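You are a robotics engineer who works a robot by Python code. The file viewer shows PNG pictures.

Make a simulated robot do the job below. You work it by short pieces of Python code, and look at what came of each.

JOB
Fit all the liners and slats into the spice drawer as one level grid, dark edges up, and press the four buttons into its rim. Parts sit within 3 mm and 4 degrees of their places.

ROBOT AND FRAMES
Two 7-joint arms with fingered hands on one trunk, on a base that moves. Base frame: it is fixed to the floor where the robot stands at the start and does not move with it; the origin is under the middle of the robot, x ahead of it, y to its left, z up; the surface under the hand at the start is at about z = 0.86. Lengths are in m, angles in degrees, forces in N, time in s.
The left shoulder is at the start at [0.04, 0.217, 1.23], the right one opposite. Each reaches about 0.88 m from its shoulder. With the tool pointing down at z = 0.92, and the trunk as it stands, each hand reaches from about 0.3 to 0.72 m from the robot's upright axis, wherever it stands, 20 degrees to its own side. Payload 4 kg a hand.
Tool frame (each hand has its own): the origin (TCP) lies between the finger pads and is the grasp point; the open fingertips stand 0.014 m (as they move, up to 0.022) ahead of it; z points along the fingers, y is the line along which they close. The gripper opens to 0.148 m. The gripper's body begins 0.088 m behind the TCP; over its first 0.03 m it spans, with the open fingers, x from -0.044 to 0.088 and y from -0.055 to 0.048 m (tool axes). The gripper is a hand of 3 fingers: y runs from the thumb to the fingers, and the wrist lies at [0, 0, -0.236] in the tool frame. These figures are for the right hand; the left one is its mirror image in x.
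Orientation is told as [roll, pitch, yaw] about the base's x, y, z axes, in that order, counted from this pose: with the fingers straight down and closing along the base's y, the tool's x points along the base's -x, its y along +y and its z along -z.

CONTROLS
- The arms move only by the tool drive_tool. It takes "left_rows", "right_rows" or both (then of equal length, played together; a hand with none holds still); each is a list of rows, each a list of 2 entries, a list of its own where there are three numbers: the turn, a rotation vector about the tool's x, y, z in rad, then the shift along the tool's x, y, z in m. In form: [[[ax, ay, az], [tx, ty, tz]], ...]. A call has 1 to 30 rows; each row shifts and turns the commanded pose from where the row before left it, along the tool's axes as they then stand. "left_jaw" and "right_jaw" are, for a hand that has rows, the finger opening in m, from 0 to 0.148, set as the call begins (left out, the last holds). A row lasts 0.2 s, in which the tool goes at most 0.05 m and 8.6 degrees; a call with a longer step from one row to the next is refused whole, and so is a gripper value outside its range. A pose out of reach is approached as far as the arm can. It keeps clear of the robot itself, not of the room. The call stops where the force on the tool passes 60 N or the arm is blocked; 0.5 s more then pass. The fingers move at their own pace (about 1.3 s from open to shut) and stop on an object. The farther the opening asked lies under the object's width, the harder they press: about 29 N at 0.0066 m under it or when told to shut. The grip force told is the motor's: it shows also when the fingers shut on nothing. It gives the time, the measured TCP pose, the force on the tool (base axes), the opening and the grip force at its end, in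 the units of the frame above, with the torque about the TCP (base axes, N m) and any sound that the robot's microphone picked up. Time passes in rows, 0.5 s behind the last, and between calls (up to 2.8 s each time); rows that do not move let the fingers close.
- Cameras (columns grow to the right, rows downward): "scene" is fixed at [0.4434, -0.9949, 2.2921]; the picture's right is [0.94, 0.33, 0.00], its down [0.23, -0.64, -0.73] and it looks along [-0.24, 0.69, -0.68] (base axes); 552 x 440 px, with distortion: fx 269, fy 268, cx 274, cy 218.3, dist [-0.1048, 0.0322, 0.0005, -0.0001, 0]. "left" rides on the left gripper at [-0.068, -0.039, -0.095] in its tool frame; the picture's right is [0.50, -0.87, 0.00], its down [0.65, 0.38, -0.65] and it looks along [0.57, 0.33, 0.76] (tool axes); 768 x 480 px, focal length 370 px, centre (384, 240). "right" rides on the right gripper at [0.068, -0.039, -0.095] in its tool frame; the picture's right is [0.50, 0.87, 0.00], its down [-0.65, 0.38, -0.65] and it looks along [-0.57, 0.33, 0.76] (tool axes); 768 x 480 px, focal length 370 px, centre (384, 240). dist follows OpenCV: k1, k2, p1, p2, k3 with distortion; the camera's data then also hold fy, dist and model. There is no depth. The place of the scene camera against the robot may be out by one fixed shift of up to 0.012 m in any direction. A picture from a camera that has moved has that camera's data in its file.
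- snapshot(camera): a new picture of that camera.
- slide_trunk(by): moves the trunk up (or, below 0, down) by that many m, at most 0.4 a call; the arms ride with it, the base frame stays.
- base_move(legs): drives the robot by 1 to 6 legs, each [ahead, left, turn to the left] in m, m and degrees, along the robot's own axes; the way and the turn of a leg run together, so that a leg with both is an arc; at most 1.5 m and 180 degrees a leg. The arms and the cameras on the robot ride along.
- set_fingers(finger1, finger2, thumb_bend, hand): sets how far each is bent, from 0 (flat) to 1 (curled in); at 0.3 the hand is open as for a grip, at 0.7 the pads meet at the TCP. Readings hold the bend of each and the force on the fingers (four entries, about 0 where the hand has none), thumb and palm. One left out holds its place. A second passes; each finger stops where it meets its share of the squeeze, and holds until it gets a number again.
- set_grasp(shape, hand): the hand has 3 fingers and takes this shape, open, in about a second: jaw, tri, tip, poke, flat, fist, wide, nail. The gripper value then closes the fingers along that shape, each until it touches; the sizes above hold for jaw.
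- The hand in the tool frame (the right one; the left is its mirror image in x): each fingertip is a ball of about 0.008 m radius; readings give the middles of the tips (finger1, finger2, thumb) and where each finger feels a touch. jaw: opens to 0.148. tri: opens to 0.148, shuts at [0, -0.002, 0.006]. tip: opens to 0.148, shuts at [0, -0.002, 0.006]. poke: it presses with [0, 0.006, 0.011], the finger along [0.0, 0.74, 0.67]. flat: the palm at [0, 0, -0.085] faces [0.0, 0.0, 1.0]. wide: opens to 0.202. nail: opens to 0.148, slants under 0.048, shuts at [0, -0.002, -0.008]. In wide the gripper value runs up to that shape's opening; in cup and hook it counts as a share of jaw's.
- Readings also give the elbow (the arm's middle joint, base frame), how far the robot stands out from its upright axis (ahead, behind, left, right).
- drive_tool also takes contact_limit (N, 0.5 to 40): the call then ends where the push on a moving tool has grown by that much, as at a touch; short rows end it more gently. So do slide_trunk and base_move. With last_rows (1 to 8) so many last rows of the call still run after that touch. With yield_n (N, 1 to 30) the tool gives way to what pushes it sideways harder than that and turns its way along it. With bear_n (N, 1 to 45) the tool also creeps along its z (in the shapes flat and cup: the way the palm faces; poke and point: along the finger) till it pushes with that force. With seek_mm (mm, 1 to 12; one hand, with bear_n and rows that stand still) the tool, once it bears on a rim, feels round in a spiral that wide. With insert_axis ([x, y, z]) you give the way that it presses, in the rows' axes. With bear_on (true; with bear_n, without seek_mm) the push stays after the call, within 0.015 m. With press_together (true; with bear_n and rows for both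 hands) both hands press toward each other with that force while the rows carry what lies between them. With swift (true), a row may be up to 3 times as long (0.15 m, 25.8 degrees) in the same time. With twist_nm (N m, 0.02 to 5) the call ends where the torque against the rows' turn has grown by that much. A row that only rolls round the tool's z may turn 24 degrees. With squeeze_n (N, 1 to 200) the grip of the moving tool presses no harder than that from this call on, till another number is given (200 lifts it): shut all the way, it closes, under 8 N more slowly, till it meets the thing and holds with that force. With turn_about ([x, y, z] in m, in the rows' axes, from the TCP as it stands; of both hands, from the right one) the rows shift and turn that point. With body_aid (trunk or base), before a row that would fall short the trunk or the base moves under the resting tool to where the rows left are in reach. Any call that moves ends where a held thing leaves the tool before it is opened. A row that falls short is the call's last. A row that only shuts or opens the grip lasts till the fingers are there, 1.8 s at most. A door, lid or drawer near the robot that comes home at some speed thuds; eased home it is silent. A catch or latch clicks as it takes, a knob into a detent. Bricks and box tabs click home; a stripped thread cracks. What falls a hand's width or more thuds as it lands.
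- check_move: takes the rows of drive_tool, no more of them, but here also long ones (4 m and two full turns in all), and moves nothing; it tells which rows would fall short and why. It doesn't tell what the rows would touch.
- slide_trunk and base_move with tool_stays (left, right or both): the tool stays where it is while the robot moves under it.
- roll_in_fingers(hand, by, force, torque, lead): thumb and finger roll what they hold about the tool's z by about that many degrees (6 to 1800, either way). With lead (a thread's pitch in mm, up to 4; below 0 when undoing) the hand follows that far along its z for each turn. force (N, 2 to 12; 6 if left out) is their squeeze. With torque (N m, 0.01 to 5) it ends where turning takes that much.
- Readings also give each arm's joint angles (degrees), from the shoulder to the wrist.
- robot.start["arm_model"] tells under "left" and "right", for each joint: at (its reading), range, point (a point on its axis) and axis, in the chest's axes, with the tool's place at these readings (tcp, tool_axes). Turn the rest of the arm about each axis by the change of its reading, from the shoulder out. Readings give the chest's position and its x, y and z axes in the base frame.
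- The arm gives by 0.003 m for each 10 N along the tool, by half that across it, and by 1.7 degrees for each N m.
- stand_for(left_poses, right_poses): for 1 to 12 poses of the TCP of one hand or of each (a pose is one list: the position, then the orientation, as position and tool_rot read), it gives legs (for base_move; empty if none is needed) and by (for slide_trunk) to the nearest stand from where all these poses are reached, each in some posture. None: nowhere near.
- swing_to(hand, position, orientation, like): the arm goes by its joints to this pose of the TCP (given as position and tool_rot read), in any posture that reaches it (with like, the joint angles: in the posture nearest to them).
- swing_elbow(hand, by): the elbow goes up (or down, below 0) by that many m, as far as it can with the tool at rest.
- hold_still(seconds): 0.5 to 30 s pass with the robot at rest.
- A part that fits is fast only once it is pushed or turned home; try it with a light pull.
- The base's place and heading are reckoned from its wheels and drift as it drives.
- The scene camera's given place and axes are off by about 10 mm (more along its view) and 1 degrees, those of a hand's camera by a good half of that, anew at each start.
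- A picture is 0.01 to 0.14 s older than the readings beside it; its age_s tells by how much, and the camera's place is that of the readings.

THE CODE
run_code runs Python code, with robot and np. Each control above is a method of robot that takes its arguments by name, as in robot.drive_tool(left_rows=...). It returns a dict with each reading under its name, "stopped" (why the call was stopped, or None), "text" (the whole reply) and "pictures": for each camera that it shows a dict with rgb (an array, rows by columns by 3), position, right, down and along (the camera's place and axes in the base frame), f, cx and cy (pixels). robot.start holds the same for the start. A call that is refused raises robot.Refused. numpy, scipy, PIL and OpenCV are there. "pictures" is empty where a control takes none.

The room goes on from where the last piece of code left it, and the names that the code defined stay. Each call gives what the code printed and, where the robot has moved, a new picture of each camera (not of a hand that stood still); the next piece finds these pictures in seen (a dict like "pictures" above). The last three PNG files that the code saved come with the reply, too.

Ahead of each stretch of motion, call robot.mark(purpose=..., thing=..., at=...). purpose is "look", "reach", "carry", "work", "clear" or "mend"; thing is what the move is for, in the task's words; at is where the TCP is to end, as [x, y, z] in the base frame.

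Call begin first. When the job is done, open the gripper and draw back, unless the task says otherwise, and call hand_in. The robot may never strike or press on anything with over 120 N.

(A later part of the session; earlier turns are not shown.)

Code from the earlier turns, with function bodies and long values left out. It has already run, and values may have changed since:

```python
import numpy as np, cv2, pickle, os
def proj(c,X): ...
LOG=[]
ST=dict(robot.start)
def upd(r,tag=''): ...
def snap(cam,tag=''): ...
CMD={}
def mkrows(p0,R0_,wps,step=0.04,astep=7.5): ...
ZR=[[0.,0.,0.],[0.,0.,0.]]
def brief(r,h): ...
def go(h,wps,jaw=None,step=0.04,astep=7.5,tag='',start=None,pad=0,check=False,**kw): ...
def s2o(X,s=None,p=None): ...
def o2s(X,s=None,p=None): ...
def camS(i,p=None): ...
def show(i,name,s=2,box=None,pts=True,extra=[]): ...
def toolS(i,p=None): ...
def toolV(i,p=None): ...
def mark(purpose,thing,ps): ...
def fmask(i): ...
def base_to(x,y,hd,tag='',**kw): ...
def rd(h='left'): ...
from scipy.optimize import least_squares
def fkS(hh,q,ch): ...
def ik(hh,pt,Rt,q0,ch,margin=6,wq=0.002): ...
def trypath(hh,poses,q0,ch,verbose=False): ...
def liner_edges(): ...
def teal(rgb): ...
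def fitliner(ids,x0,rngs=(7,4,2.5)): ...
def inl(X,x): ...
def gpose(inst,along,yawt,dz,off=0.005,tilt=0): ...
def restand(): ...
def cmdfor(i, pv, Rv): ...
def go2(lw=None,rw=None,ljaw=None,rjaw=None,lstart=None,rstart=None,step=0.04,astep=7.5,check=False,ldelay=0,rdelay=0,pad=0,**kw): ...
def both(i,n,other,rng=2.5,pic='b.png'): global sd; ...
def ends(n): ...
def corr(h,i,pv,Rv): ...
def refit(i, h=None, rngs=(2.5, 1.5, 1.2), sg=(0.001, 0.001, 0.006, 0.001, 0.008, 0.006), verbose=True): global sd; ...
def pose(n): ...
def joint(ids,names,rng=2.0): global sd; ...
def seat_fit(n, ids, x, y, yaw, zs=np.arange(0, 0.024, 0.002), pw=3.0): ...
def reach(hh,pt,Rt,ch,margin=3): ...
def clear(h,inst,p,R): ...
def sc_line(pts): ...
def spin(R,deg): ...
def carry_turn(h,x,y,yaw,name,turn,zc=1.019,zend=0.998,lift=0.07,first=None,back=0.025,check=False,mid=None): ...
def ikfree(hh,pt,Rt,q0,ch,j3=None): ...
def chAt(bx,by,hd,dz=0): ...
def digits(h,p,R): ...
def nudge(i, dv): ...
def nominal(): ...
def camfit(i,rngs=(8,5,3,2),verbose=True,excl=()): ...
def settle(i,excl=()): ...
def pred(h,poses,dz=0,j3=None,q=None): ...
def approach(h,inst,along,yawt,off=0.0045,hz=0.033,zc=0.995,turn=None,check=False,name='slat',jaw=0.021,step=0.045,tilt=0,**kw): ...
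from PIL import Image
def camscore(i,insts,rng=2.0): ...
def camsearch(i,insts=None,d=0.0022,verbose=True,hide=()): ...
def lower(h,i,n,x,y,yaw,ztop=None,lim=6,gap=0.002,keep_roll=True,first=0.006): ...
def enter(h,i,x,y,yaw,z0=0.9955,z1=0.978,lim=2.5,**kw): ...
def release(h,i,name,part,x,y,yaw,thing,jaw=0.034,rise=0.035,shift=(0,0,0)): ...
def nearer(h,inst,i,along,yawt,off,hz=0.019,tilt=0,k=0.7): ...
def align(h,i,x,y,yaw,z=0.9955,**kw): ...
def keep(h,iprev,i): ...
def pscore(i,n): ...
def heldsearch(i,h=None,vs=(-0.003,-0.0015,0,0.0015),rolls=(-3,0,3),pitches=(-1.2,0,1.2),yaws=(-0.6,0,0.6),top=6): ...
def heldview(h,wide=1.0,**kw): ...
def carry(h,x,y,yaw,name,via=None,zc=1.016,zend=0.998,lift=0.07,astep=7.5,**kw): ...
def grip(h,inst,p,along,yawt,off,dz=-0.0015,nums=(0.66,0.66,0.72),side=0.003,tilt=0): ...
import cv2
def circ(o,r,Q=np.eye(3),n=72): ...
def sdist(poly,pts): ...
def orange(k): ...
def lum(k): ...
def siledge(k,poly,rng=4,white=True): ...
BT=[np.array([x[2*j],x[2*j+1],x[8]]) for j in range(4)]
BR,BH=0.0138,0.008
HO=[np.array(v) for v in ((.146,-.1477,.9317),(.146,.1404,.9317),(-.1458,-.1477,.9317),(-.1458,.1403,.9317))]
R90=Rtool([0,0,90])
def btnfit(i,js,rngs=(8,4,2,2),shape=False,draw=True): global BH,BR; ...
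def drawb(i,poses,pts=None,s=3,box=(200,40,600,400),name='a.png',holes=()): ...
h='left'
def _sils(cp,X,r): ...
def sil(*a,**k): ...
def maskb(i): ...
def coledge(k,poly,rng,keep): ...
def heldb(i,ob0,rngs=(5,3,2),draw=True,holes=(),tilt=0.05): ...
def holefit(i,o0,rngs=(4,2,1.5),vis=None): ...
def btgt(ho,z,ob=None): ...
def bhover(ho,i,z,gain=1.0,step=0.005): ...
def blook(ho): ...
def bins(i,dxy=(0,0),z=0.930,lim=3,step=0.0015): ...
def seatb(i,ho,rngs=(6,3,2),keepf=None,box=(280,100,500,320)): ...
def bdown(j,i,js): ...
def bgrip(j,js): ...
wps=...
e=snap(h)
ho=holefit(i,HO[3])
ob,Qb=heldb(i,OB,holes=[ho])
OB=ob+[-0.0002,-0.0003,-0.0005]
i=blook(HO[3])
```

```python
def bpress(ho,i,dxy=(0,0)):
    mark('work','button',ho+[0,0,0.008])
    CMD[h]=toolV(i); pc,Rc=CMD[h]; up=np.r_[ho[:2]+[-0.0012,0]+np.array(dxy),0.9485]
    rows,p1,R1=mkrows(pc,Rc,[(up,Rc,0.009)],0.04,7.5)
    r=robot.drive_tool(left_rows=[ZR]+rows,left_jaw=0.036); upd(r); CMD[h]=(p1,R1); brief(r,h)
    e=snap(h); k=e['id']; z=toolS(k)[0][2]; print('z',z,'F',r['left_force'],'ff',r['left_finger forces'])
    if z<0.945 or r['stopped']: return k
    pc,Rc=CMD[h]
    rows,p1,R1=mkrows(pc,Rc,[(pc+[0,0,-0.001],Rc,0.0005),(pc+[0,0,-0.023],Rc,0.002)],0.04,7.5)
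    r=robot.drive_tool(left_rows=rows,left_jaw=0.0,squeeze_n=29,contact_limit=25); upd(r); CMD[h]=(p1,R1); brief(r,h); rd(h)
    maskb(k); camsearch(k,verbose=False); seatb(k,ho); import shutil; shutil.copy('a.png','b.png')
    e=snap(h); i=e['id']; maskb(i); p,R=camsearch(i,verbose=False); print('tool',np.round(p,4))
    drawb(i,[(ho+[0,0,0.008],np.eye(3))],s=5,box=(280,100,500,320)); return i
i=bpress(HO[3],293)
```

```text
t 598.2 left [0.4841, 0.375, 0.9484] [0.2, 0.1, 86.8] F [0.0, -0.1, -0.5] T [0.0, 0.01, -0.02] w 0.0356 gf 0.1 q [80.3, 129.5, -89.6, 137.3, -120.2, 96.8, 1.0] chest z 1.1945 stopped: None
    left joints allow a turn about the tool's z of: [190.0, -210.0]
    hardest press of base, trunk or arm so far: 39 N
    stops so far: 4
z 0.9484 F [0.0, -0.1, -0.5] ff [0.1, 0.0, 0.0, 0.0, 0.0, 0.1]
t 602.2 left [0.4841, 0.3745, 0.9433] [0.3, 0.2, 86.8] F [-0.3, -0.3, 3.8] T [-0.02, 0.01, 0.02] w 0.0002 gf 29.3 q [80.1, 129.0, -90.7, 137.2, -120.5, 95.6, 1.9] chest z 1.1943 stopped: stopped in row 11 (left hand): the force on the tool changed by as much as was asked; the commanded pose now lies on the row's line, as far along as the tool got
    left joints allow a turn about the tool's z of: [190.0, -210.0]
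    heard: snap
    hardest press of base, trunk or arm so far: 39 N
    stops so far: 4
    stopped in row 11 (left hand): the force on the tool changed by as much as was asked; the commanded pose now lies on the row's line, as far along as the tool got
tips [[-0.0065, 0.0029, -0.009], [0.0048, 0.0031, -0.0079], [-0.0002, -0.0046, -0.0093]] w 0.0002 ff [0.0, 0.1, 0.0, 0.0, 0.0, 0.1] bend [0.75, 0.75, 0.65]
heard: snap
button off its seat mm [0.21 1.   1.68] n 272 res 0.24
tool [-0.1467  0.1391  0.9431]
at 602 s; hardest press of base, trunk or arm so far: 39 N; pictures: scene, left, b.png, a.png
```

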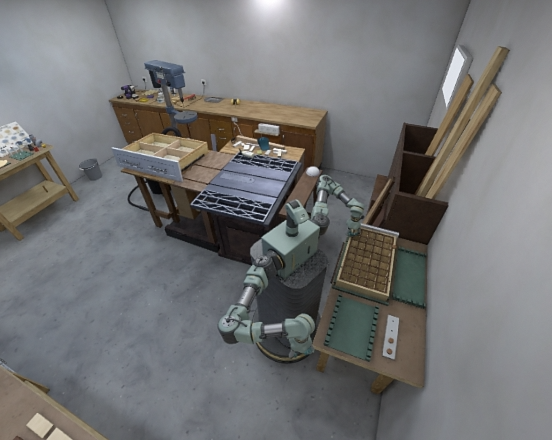

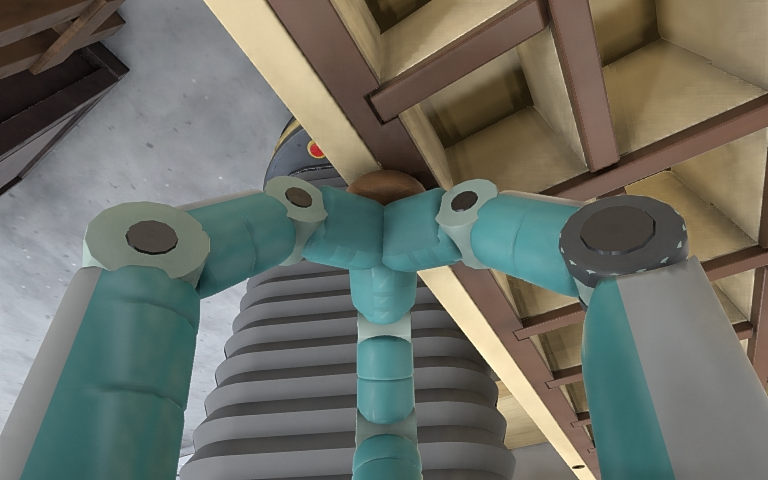

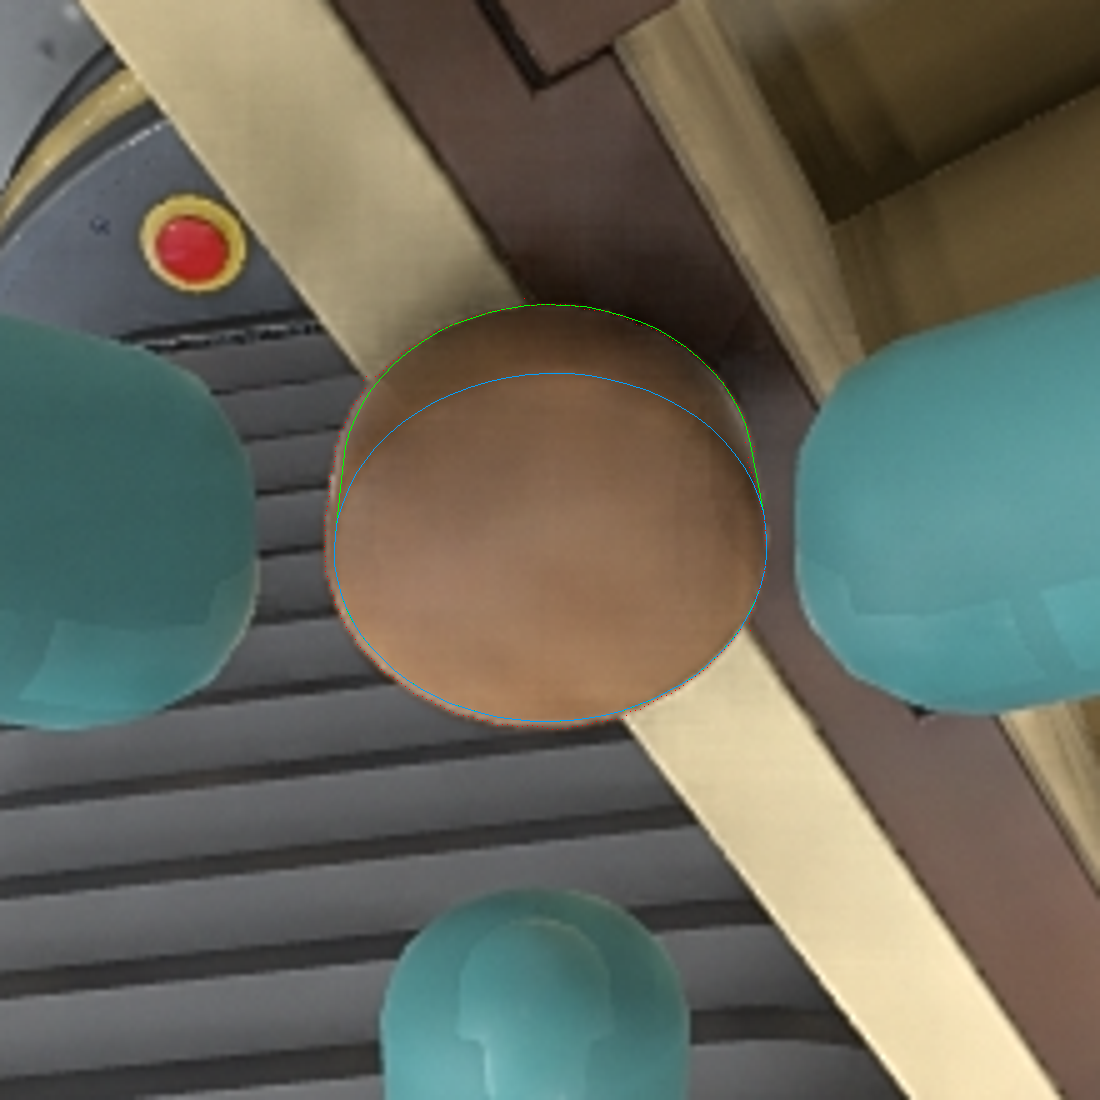

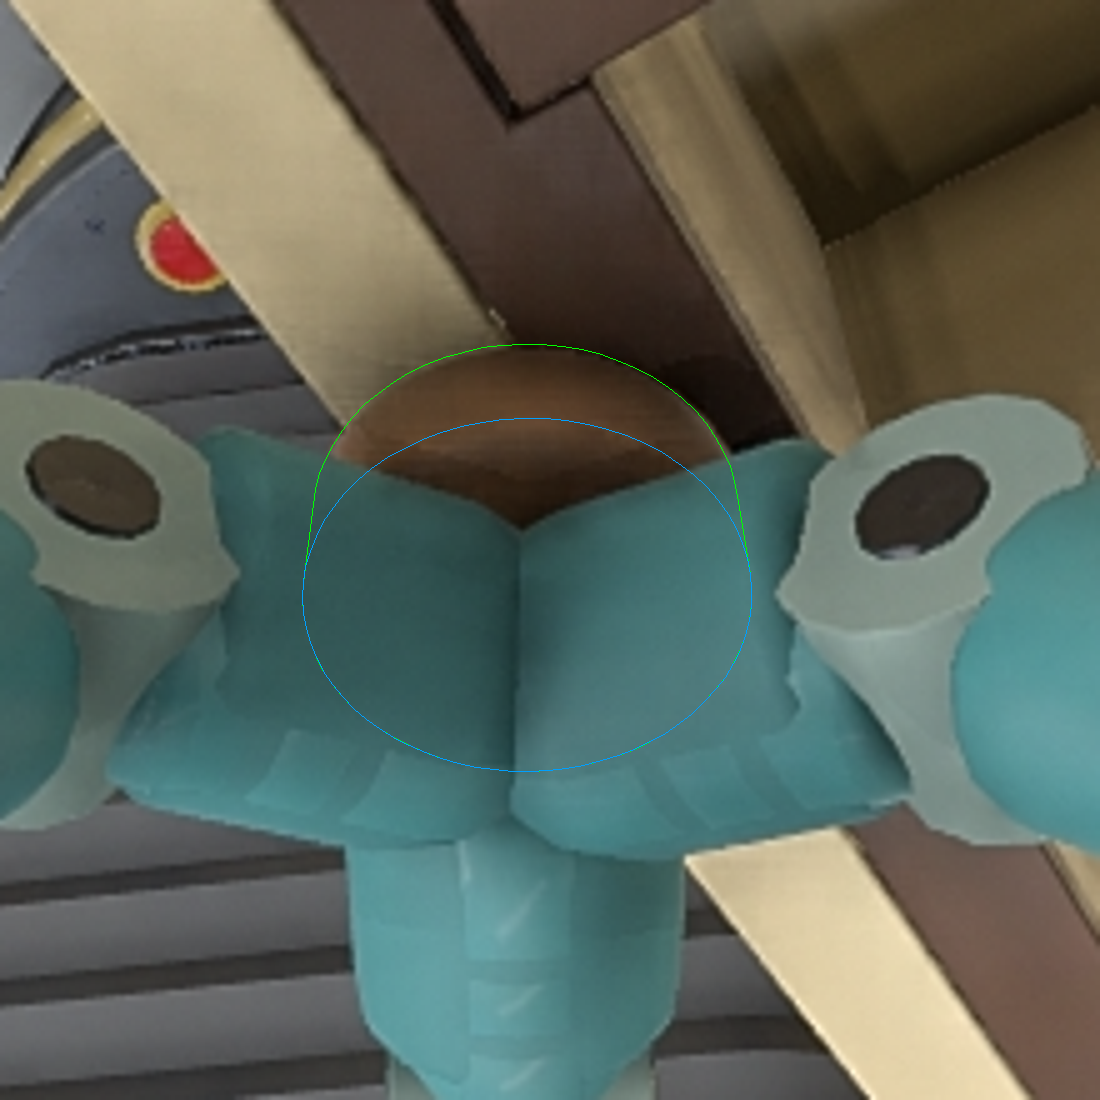

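```python
from PIL import ImageDraw
def floorgrid(k,name,s=2):
    c=camS(k); im=Image.fromarray(LOG[k]['rgb']); im=im.resize((im.width*s,im.height*s),Image.BICUBIC); d=ImageDraw.Draw(im); n=0
    for X in np.arange(-1.2,0.41,0.2):
        for Y in np.arange(-2.6,-0.59,0.2):
            P=np.array([[X,Y,0.0]])
            if (P[0]-c['position'])@c['along']<0.1: continue
            u,v=proj(c,P)[0]
            if 0<u<im.width/s and 0<v<im.height/s:
                d.ellipse([u*s-2,v*s-2,u*s+2,v*s+2],fill=(255,0,0)); d.text((u*s+3,v*s),f'{X:.1f},{Y:.1f}',fill=(255,255,0)); n+=1
    im.save(name); return n
best=[]
for e in LOG:
    if e['cam']=='scene': continue
    try: c=camS(e['id'])
    except Exception: continue
    P=np.array([[-0.5,y,0] for y in(-1.1,-1.3,-1.5,-1.7)]); ok=((P-c['position'])@c['along']>0.1); uv=proj(c,P)
    ins=ok&(uv[:,0]>0)&(uv[:,0]<768)&(uv[:,1]>0)&(uv[:,1]<480)
    if ins.sum()>=3: best.append((e['id'],e['cam'],np.round(c['position'],2).tolist(),np.round(uv[ins]).tolist()))
print(len(best))
for b in best[::4]: print(b)
```

```text
125
(14, 'right', [-0.46, -0.51, 1.27], [[185.0, 5.0], [132.0, 35.0], [84.0, 62.0], [40.0, 87.0]])
(27, 'right', [-0.45, -0.51, 1.28], [[186.0, 6.0], [134.0, 35.0], [87.0, 62.0], [43.0, 87.0]])
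(48, 'right', [-0.45, -0.51, 1.27], [[185.0, 6.0], [133.0, 35.0], [85.0, 62.0], [41.0, 87.0]])
(54, 'left', [0.05, 0.08, 0.98], [[409.0, 318.0], [429.0, 340.0], [447.0, 360.0], [463.0, 378.0]])
(58, 'left', [0.04, 0.08, 0.98], [[420.0, 313.0], [440.0, 336.0], [457.0, 356.0], [472.0, 374.0]])
(63, 'left', [0.07, 0.04, 0.99], [[408.0, 307.0], [429.0, 331.0], [447.0, 351.0], [463.0, 370.0]])
(67, 'left', [0.07, 0.02, 0.98], [[377.0, 335.0], [400.0, 357.0], [420.0, 377.0], [438.0, 394.0]])
(84, 'left', [0.09, 0.08, 1.0], [[403.0, 317.0], [423.0, 340.0], [441.0, 359.0], [457.0, 377.0]])
(88, 'left', [0.07, 0.08, 0.98], [[408.0, 319.0], [429.0, 341.0], [447.0, 361.0], [462.0, 378.0]])
(92, 'left', [0.07, -0.06, 0.98], [[282.0, 302.0], [298.0, 332.0], [312.0, 358.0], [324.0, 380.0]])
(97, 'left', [0.07, -0.06, 0.97], [[300.0, 286.0], [317.0, 316.0], [330.0, 341.0], [342.0, 363.0]])
(101, 'left', [0.09, -0.06, 0.98], [[336.0, 259.0], [348.0, 290.0], [358.0, 316.0], [367.0, 338.0]])
(106, 'left', [0.09, 0.2, 0.98], [[389.0, 368.0], [411.0, 387.0], [430.0, 404.0], [447.0, 419.0]])
(116, 'left', [0.1, 0.07, 0.97], [[404.0, 317.0], [425.0, 340.0], [443.0, 360.0], [459.0, 377.0]])
(120, 'left', [0.07, 0.07, 0.99], [[346.0, 391.0], [372.0, 410.0], [395.0, 426.0], [415.0, 441.0]])
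(140, 'left', [0.26, 0.07, 1.01], [[368.0, 325.0], [390.0, 347.0], [410.0, 365.0], [427.0, 382.0]])
(144, 'left', [0.26, 0.07, 1.01], [[368.0, 325.0], [390.0, 346.0], [410.0, 365.0], [427.0, 381.0]])
(150, 'left', [-0.02, 0.06, 1.07], [[521.0, 243.0], [541.0, 269.0], [558.0, 292.0], [574.0, 312.0]])
(162, 'left', [0.02, 0.13, 1.17], [[356.0, 291.0], [370.0, 316.0], [382.0, 337.0], [393.0, 357.0]])
(169, 'left', [0.02, 0.13, 1.17], [[356.0, 291.0], [370.0, 316.0], [382.0, 337.0], [393.0, 357.0]])
(180, 'left', [-0.0, 0.29, 1.19], [[349.0, 302.0], [360.0, 325.0], [369.0, 346.0], [377.0, 364.0]])
(223, 'left', [0.33, 0.06, 1.01], [[363.0, 319.0], [385.0, 340.0], [404.0, 359.0], [421.0, 375.0]])
(227, 'left', [0.32, 0.06, 1.05], [[332.0, 310.0], [353.0, 333.0], [370.0, 353.0], [386.0, 370.0]])
(231, 'left', [-0.04, 0.07, 1.04], [[439.0, 271.0], [457.0, 296.0], [472.0, 317.0], [486.0, 336.0]])
(246, 'left', [0.1, 0.06, 1.08], [[385.0, 316.0], [406.0, 339.0], [424.0, 359.0], [440.0, 376.0]])
(264, 'left', [0.23, 0.07, 1.05], [[373.0, 313.0], [395.0, 335.0], [413.0, 353.0], [430.0, 370.0]])
(268, 'left', [0.01, 0.07, 1.05], [[410.0, 275.0], [429.0, 298.0], [445.0, 319.0], [459.0, 337.0]])
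(279, 'left', [0.24, -0.3, 0.96], [[323.0, 284.0], [352.0, 312.0], [377.0, 336.0], [399.0, 356.0]])
(283, 'left', [0.18, 0.2, 1.05], [[401.0, 327.0], [421.0, 348.0], [438.0, 365.0], [453.0, 381.0]])
(287, 'left', [0.18, 0.2, 1.03], [[398.0, 328.0], [417.0, 348.0], [434.0, 366.0], [450.0, 382.0]])
(291, 'left', [-0.11, 0.2, 1.05], [[457.0, 308.0], [474.0, 330.0], [489.0, 350.0], [502.0, 368.0]])
(295, 'left', [-0.11, 0.2, 1.03], [[457.0, 308.0], [473.0, 330.0], [488.0, 350.0], [501.0, 368.0]])
at 602 s; hardest press of base, trunk or arm so far: 39 N; pictures: none, as the robot has not moved
```

```python
floorgrid(14,'a.png'); floorgrid(162,'b.png'); floorgrid(278,'c.png')
```

```text
at 602 s; hardest press of base, trunk or arm so far: 39 N; pictures: a.png, b.png, c.png
```

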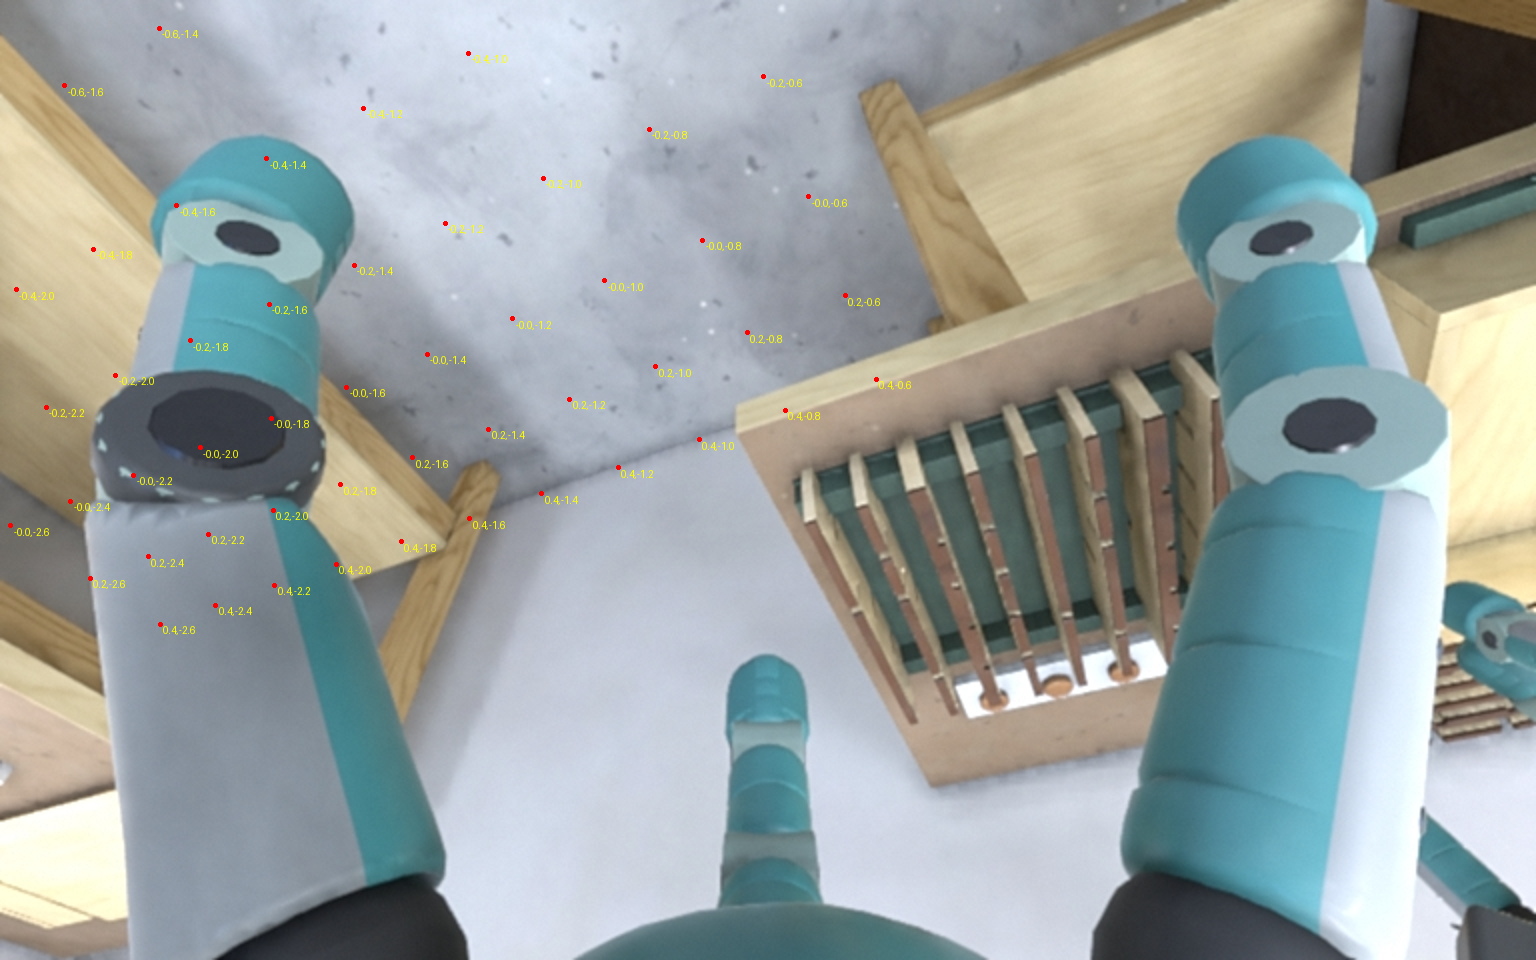

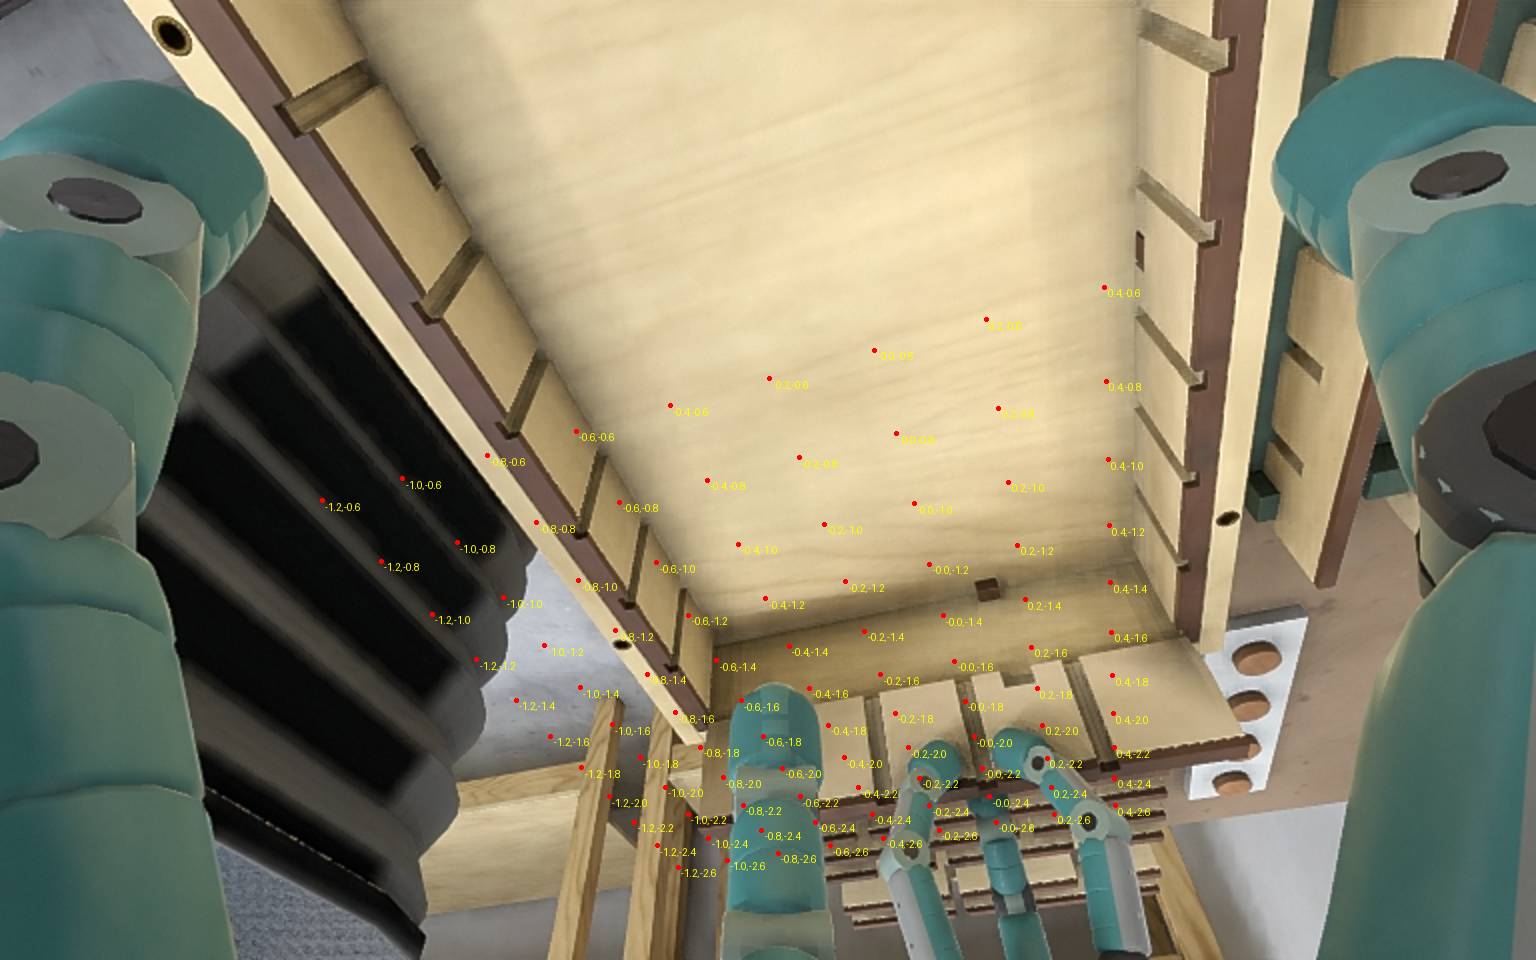

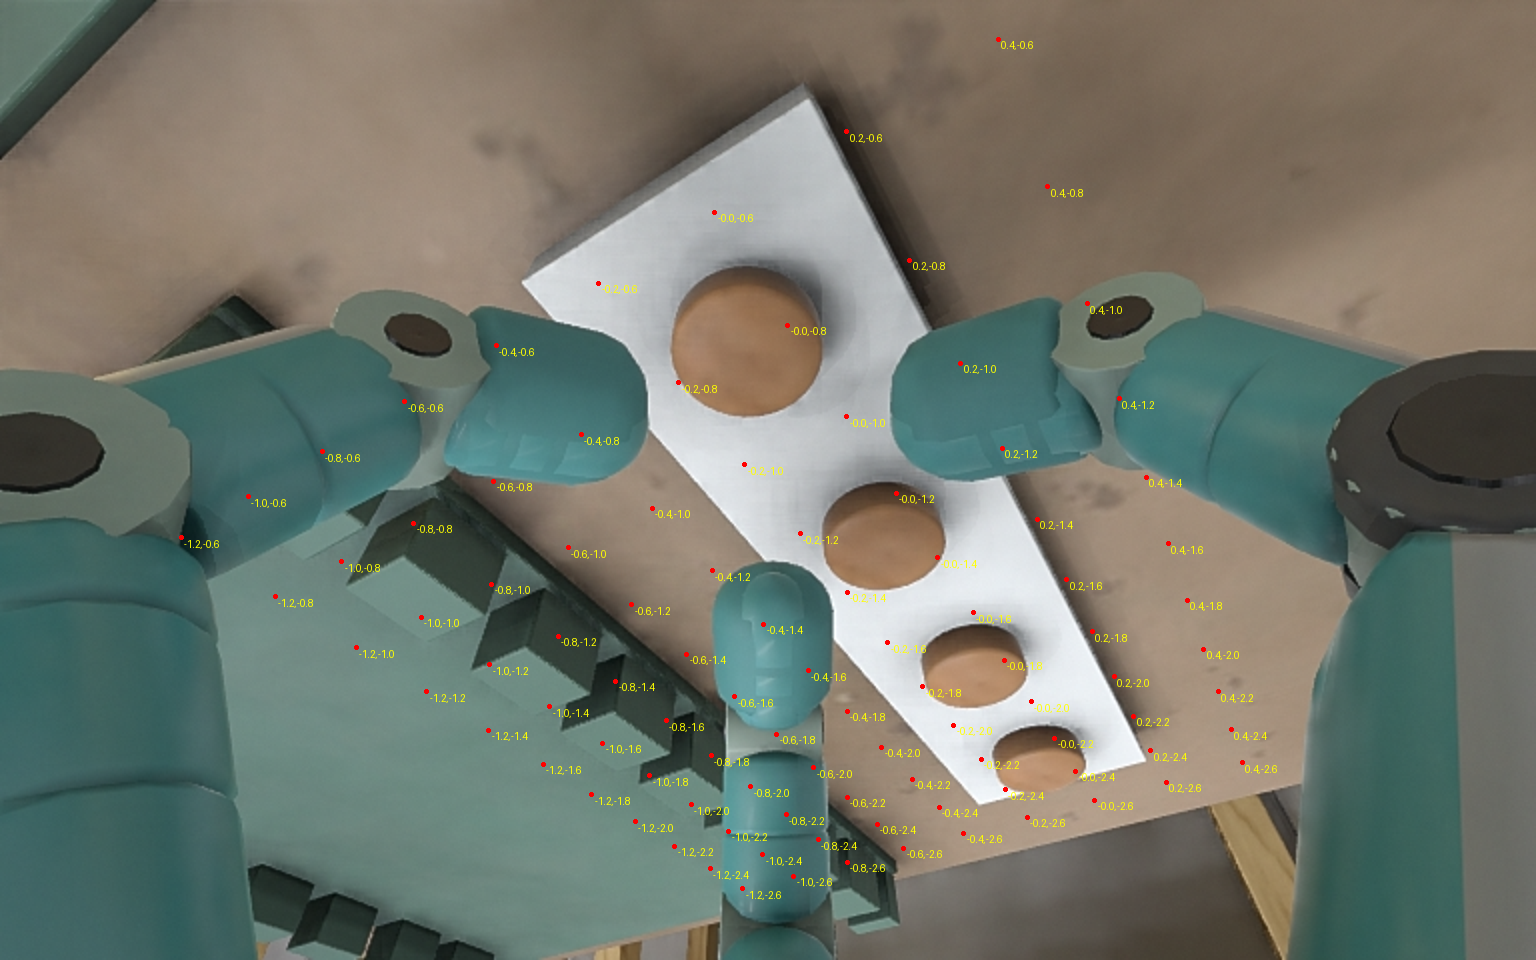

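```python
CMD[h]=toolV(295); pc,Rc=CMD[h]
mark('clear','button',np.array([-0.14,0.135,0.99]))
r=go(h,[(pc+[0,0,0.012],R90,0.012),(np.array([-0.14,0.135,0.99]),R90,0.02)],start=CMD[h],jaw=0.039); rd(h)
e=snap(h); i=e['id']; m_=fmask(i); p,R=camsearch(i,verbose=False); print(np.round(p,4)); seatb(i,HO[3],box=(270,40,490,260))
b0=np.array(ST['robot x, y, heading']); bs=o2s(np.r_[b0[:2],0]); print('base scene',bs)
bt=s2o(np.array([-0.478,-0.545,0])); print('target odo',bt)
```

```text
t 603.4 left [0.4906, 0.37, 0.9874] [0.1, -0.4, 87.2] F [-0.9, -0.4, 0.5] T [0.02, 0.01, -0.03] w 0.0374 gf 0.1 q [76.6, 128.8, -78.8, 137.3, -115.7, 101.9, 0.2] chest z 1.1944 stopped: None
    left joints allow a turn about the tool's z of: [180.0, -210.0]
    hardest press of base, trunk or arm so far: 39 N
    stops so far: 4
tips [[-0.0238, 0.0131, -0.0079], [0.0244, 0.0131, -0.0074], [-0.0003, -0.028, -0.0076]] w 0.0374 ff [0.0, 0.0, 0.0, 0.0, 0.0, 0.0] bend [0.64, 0.64, 0.53]
[-0.1397  0.1355  0.9885]
button off its seat mm [0.39 0.77 2.42] n 208 res 0.23
base scene [-0.44674303 -0.28939046  0.        ]
target odo [ 0.11819137 -0.2905555   0.        ]
at 603 s; hardest press of base, trunk or arm so far: 39 N; pictures: scene, left, a.png
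```

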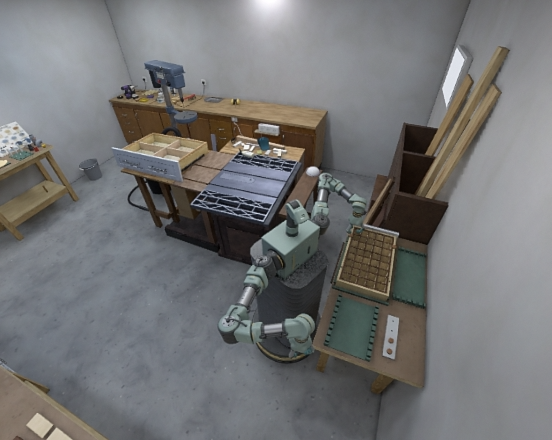

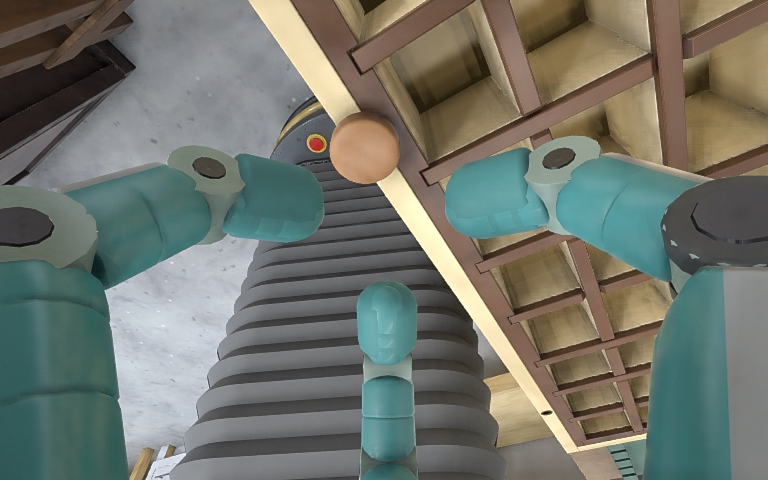

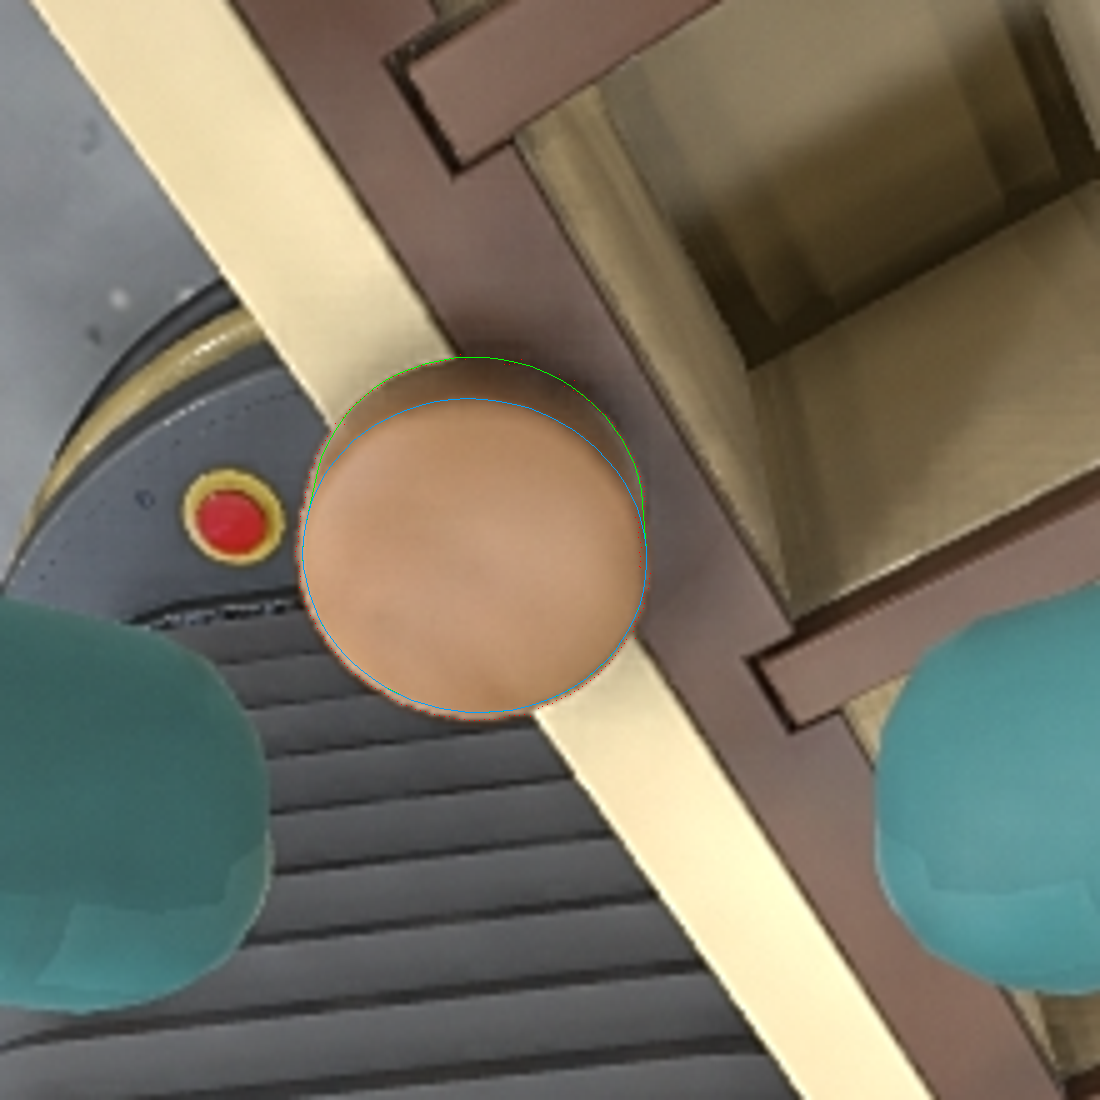

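```python
def seatb(i,ho,rngs=(6,3,2),box=None,name='a.png'):
    c=camS(i); x=np.array([0.0,0,0,0]); top=lambda x:ho+[x[0],x[1],0.008+x[2]]
    m=LOG[i]['rgb'].astype(int); teal=((m[...,1]-m[...,0]>12)&(m[...,2]-m[...,0]>10)).astype(np.uint8); teal=cv2.dilate(teal,np.ones((7,7),np.uint8))
    keep=lambda pt,nn: 2<pt[0]<765 and 2<pt[1]<477 and not teal[int(round(pt[1])),int(round(pt[0]))]
    for rng in rngs:
        pts=coledge(i,sil(c,top(x),BR,BH)[0],rng,keep)
        f=lambda x:np.r_[(sdist(sil(c,top(x),BR,BH)[0],pts)-x[3]*1e3)/0.4/np.sqrt(len(pts)/30),x[:2]/0.0002]
        s=least_squares(f,x,loss='soft_l1',x_scale=.001); x=s.x
    print('button off its seat mm',np.round(x[:3]*1e3,2),'bias px',round(x[3]*1e3,2),'n',len(pts))
    if box is None:
        u,v=proj(c,ho[None])[0]; u=int(np.clip(u,110,658)); v=int(np.clip(v,110,370)); box=(u-110,v-110,u+110,v+110)
    drawb(i,[(top(0*x),np.eye(3))],pts,s=5,box=box,name=name); return x
for k,j in ((286,1),(294,3),(296,3)): seatb(k,HO[j])
mark('reach','button',np.r_[BT[1][:2],0.871])
r=base_to(bt[0],bt[1],b0[2])
a,b=restand()
```

```text
button off its seat mm [-0.08  0.04  0.33] bias px 0.08 n 260
button off its seat mm [-0.29  0.1   0.23] bias px 0.66 n 267
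button off its seat mm [-0.13  0.08  0.7 ] bias px 0.48 n 207
leg [ 0.07  -0.248  0.   ] -> [0.1142, -0.2851, -25.8] stopped None elbow gap 0.585
t 606.1 left [0.4462, 0.1213, 0.9875] [0.2, -0.3, 86.9] F [-0.3, 0.0, 0.2] T [-0.04, -0.04, -0.02] w 0.0372 gf 0.1 q [76.6, 128.9, -78.9, 137.3, -115.7, 101.8, 0.2] chest z 1.1942 stopped: None
    hardest press of base, trunk or arm so far: 39 N
    stops so far: 4
t 606.1 right [0.3278, -0.7799, 1.0712] [0.2, 0.0, -25.5] F [0.1, 0.8, -0.1] T [0.02, 0.03, -0.03] w 0.0374 gf 0.0 q [110.8, 67.0, -94.7, 114.1, -119.6, 123.7, 94.6] chest z 1.1942 stopped: None
    hardest press of base, trunk or arm so far: 39 N
    stops so far: 4
n 127 median |r| 0.101 {297: (0, 0.0), 298: (127, 0.1)}
s8_x 0.6251(0.0007); s8_y 0.2323(0.0007); s8_a -0.0486(0.0017)
at 606 s; hardest press of base, trunk or arm so far: 39 N; pictures: scene, right, left, a.png
```

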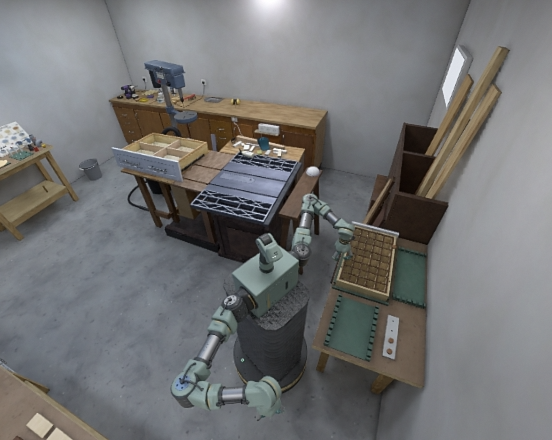

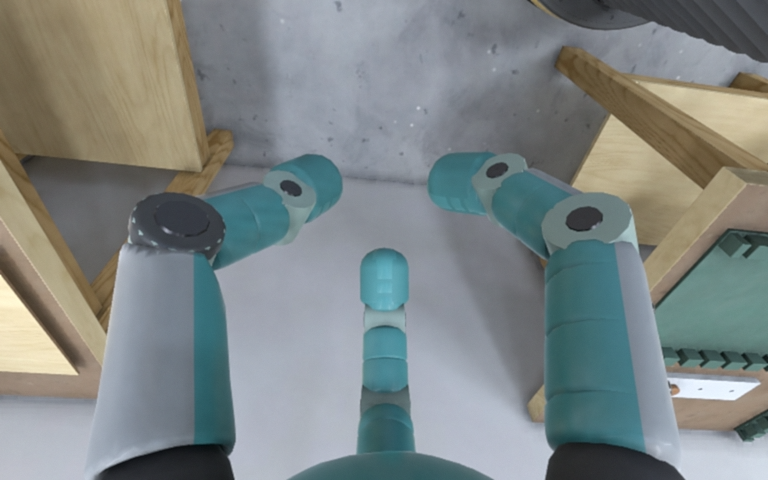

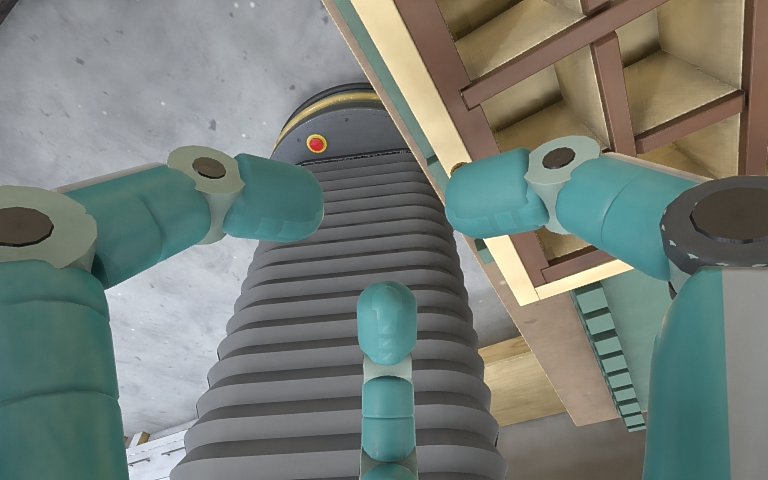

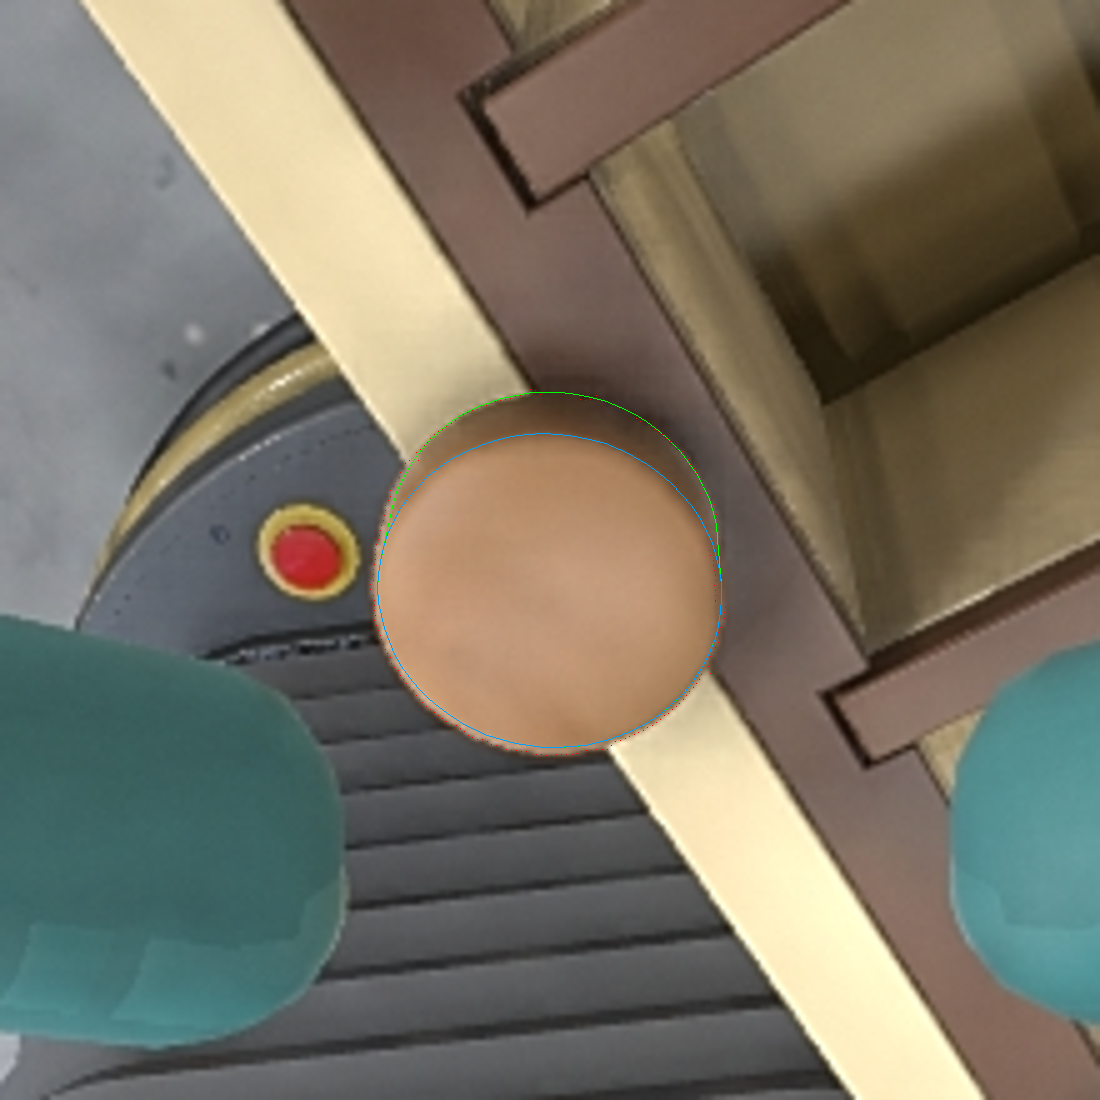

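```python
h='left'
p,R=camsearch(298); show(298,'b.png',2); print('base',o2s(np.r_[ST['robot x, y, heading'][:2],0]))
CMD[h]=(p,R); pc,Rc=CMD[h]
wps=[(np.array([0.12,-0.39,0.975]),R90,0.048),(np.array([0.19,-0.462,0.935]),R90,0.04),(np.array([0.203,-0.478,0.91]),R90,0.02),(np.array([0.204,-0.4798,0.897]),R90,0.012)]
go(h,wps,start=CMD[h],check=True,pad=2)
pred(h,[(w[0],w[1]) for w in wps]+[(np.r_[BT[0][:2],0.87],R90),(np.r_[HO[0][:2],0.93],R90),(np.r_[HO[2][:2],0.93],R90)],0)
```

```text
scores [210, 210, 210, 210, 210, 194, 194, 63, 62, 62]
n 127 median |r| 0.105 {298: (127, 0.1)}
img 298 tool(vision) [-0.1753 -0.12    0.9871] [-7.000e-02 -3.400e-01  8.981e+01] minus reading [-1.9 -0.5 -0.4] [-0.27 -0.04  0.13]
base [-0.48522836 -0.5415761   0.        ]
18 every row is in reach
left fingertips at the last pose, as now bent (base frame): [[0.794, -0.231, 0.905], [0.792, -0.279, 0.905], [0.834, -0.257, 0.905]]
[ 0.12  -0.39   0.975] [  84.4   57.8  -78.9   94.1 -133.   119.3   18.5] 0.0 elbow [-0.048 -0.169  1.179]
[ 0.19  -0.462  0.935] [  81.8   41.   -78.9   69.2 -135.5  114.2   12.7] 0.0 elbow [-0.01  -0.268  1.159]
[ 0.203 -0.478  0.91 ] [  79.9   36.9  -78.9   62.3 -135.3  110.6   11.8] 0.0 elbow [-0.006 -0.293  1.147]
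[ 0.204 -0.48   0.897] [  78.7   36.2  -78.9   61.2 -135.   108.9   12.2] 0.0 elbow [-0.007 -0.297  1.14 ]
[ 0.205 -0.54   0.87 ] [  77.2   26.7  -78.9   51.7 -135.6  105.5   13.9] 0.0 elbow [-0.005 -0.356  1.126]
[ 0.146 -0.148  0.93 ] [  77.4   76.4  -78.9   74.4 -126.7  107.1  -13.2] 0.0 elbow [-0.124 -0.077  1.175]
[-0.146 -0.148  0.93 ] [  54.6  119.6  -78.9  137.3 -114.6   75.6   22. ] 0.0 elbow [-3.480e-01  1.000e-03  1.289e+00]
at 606 s; hardest press of base, trunk or arm so far: 39 N; pictures: scene, b.png
```

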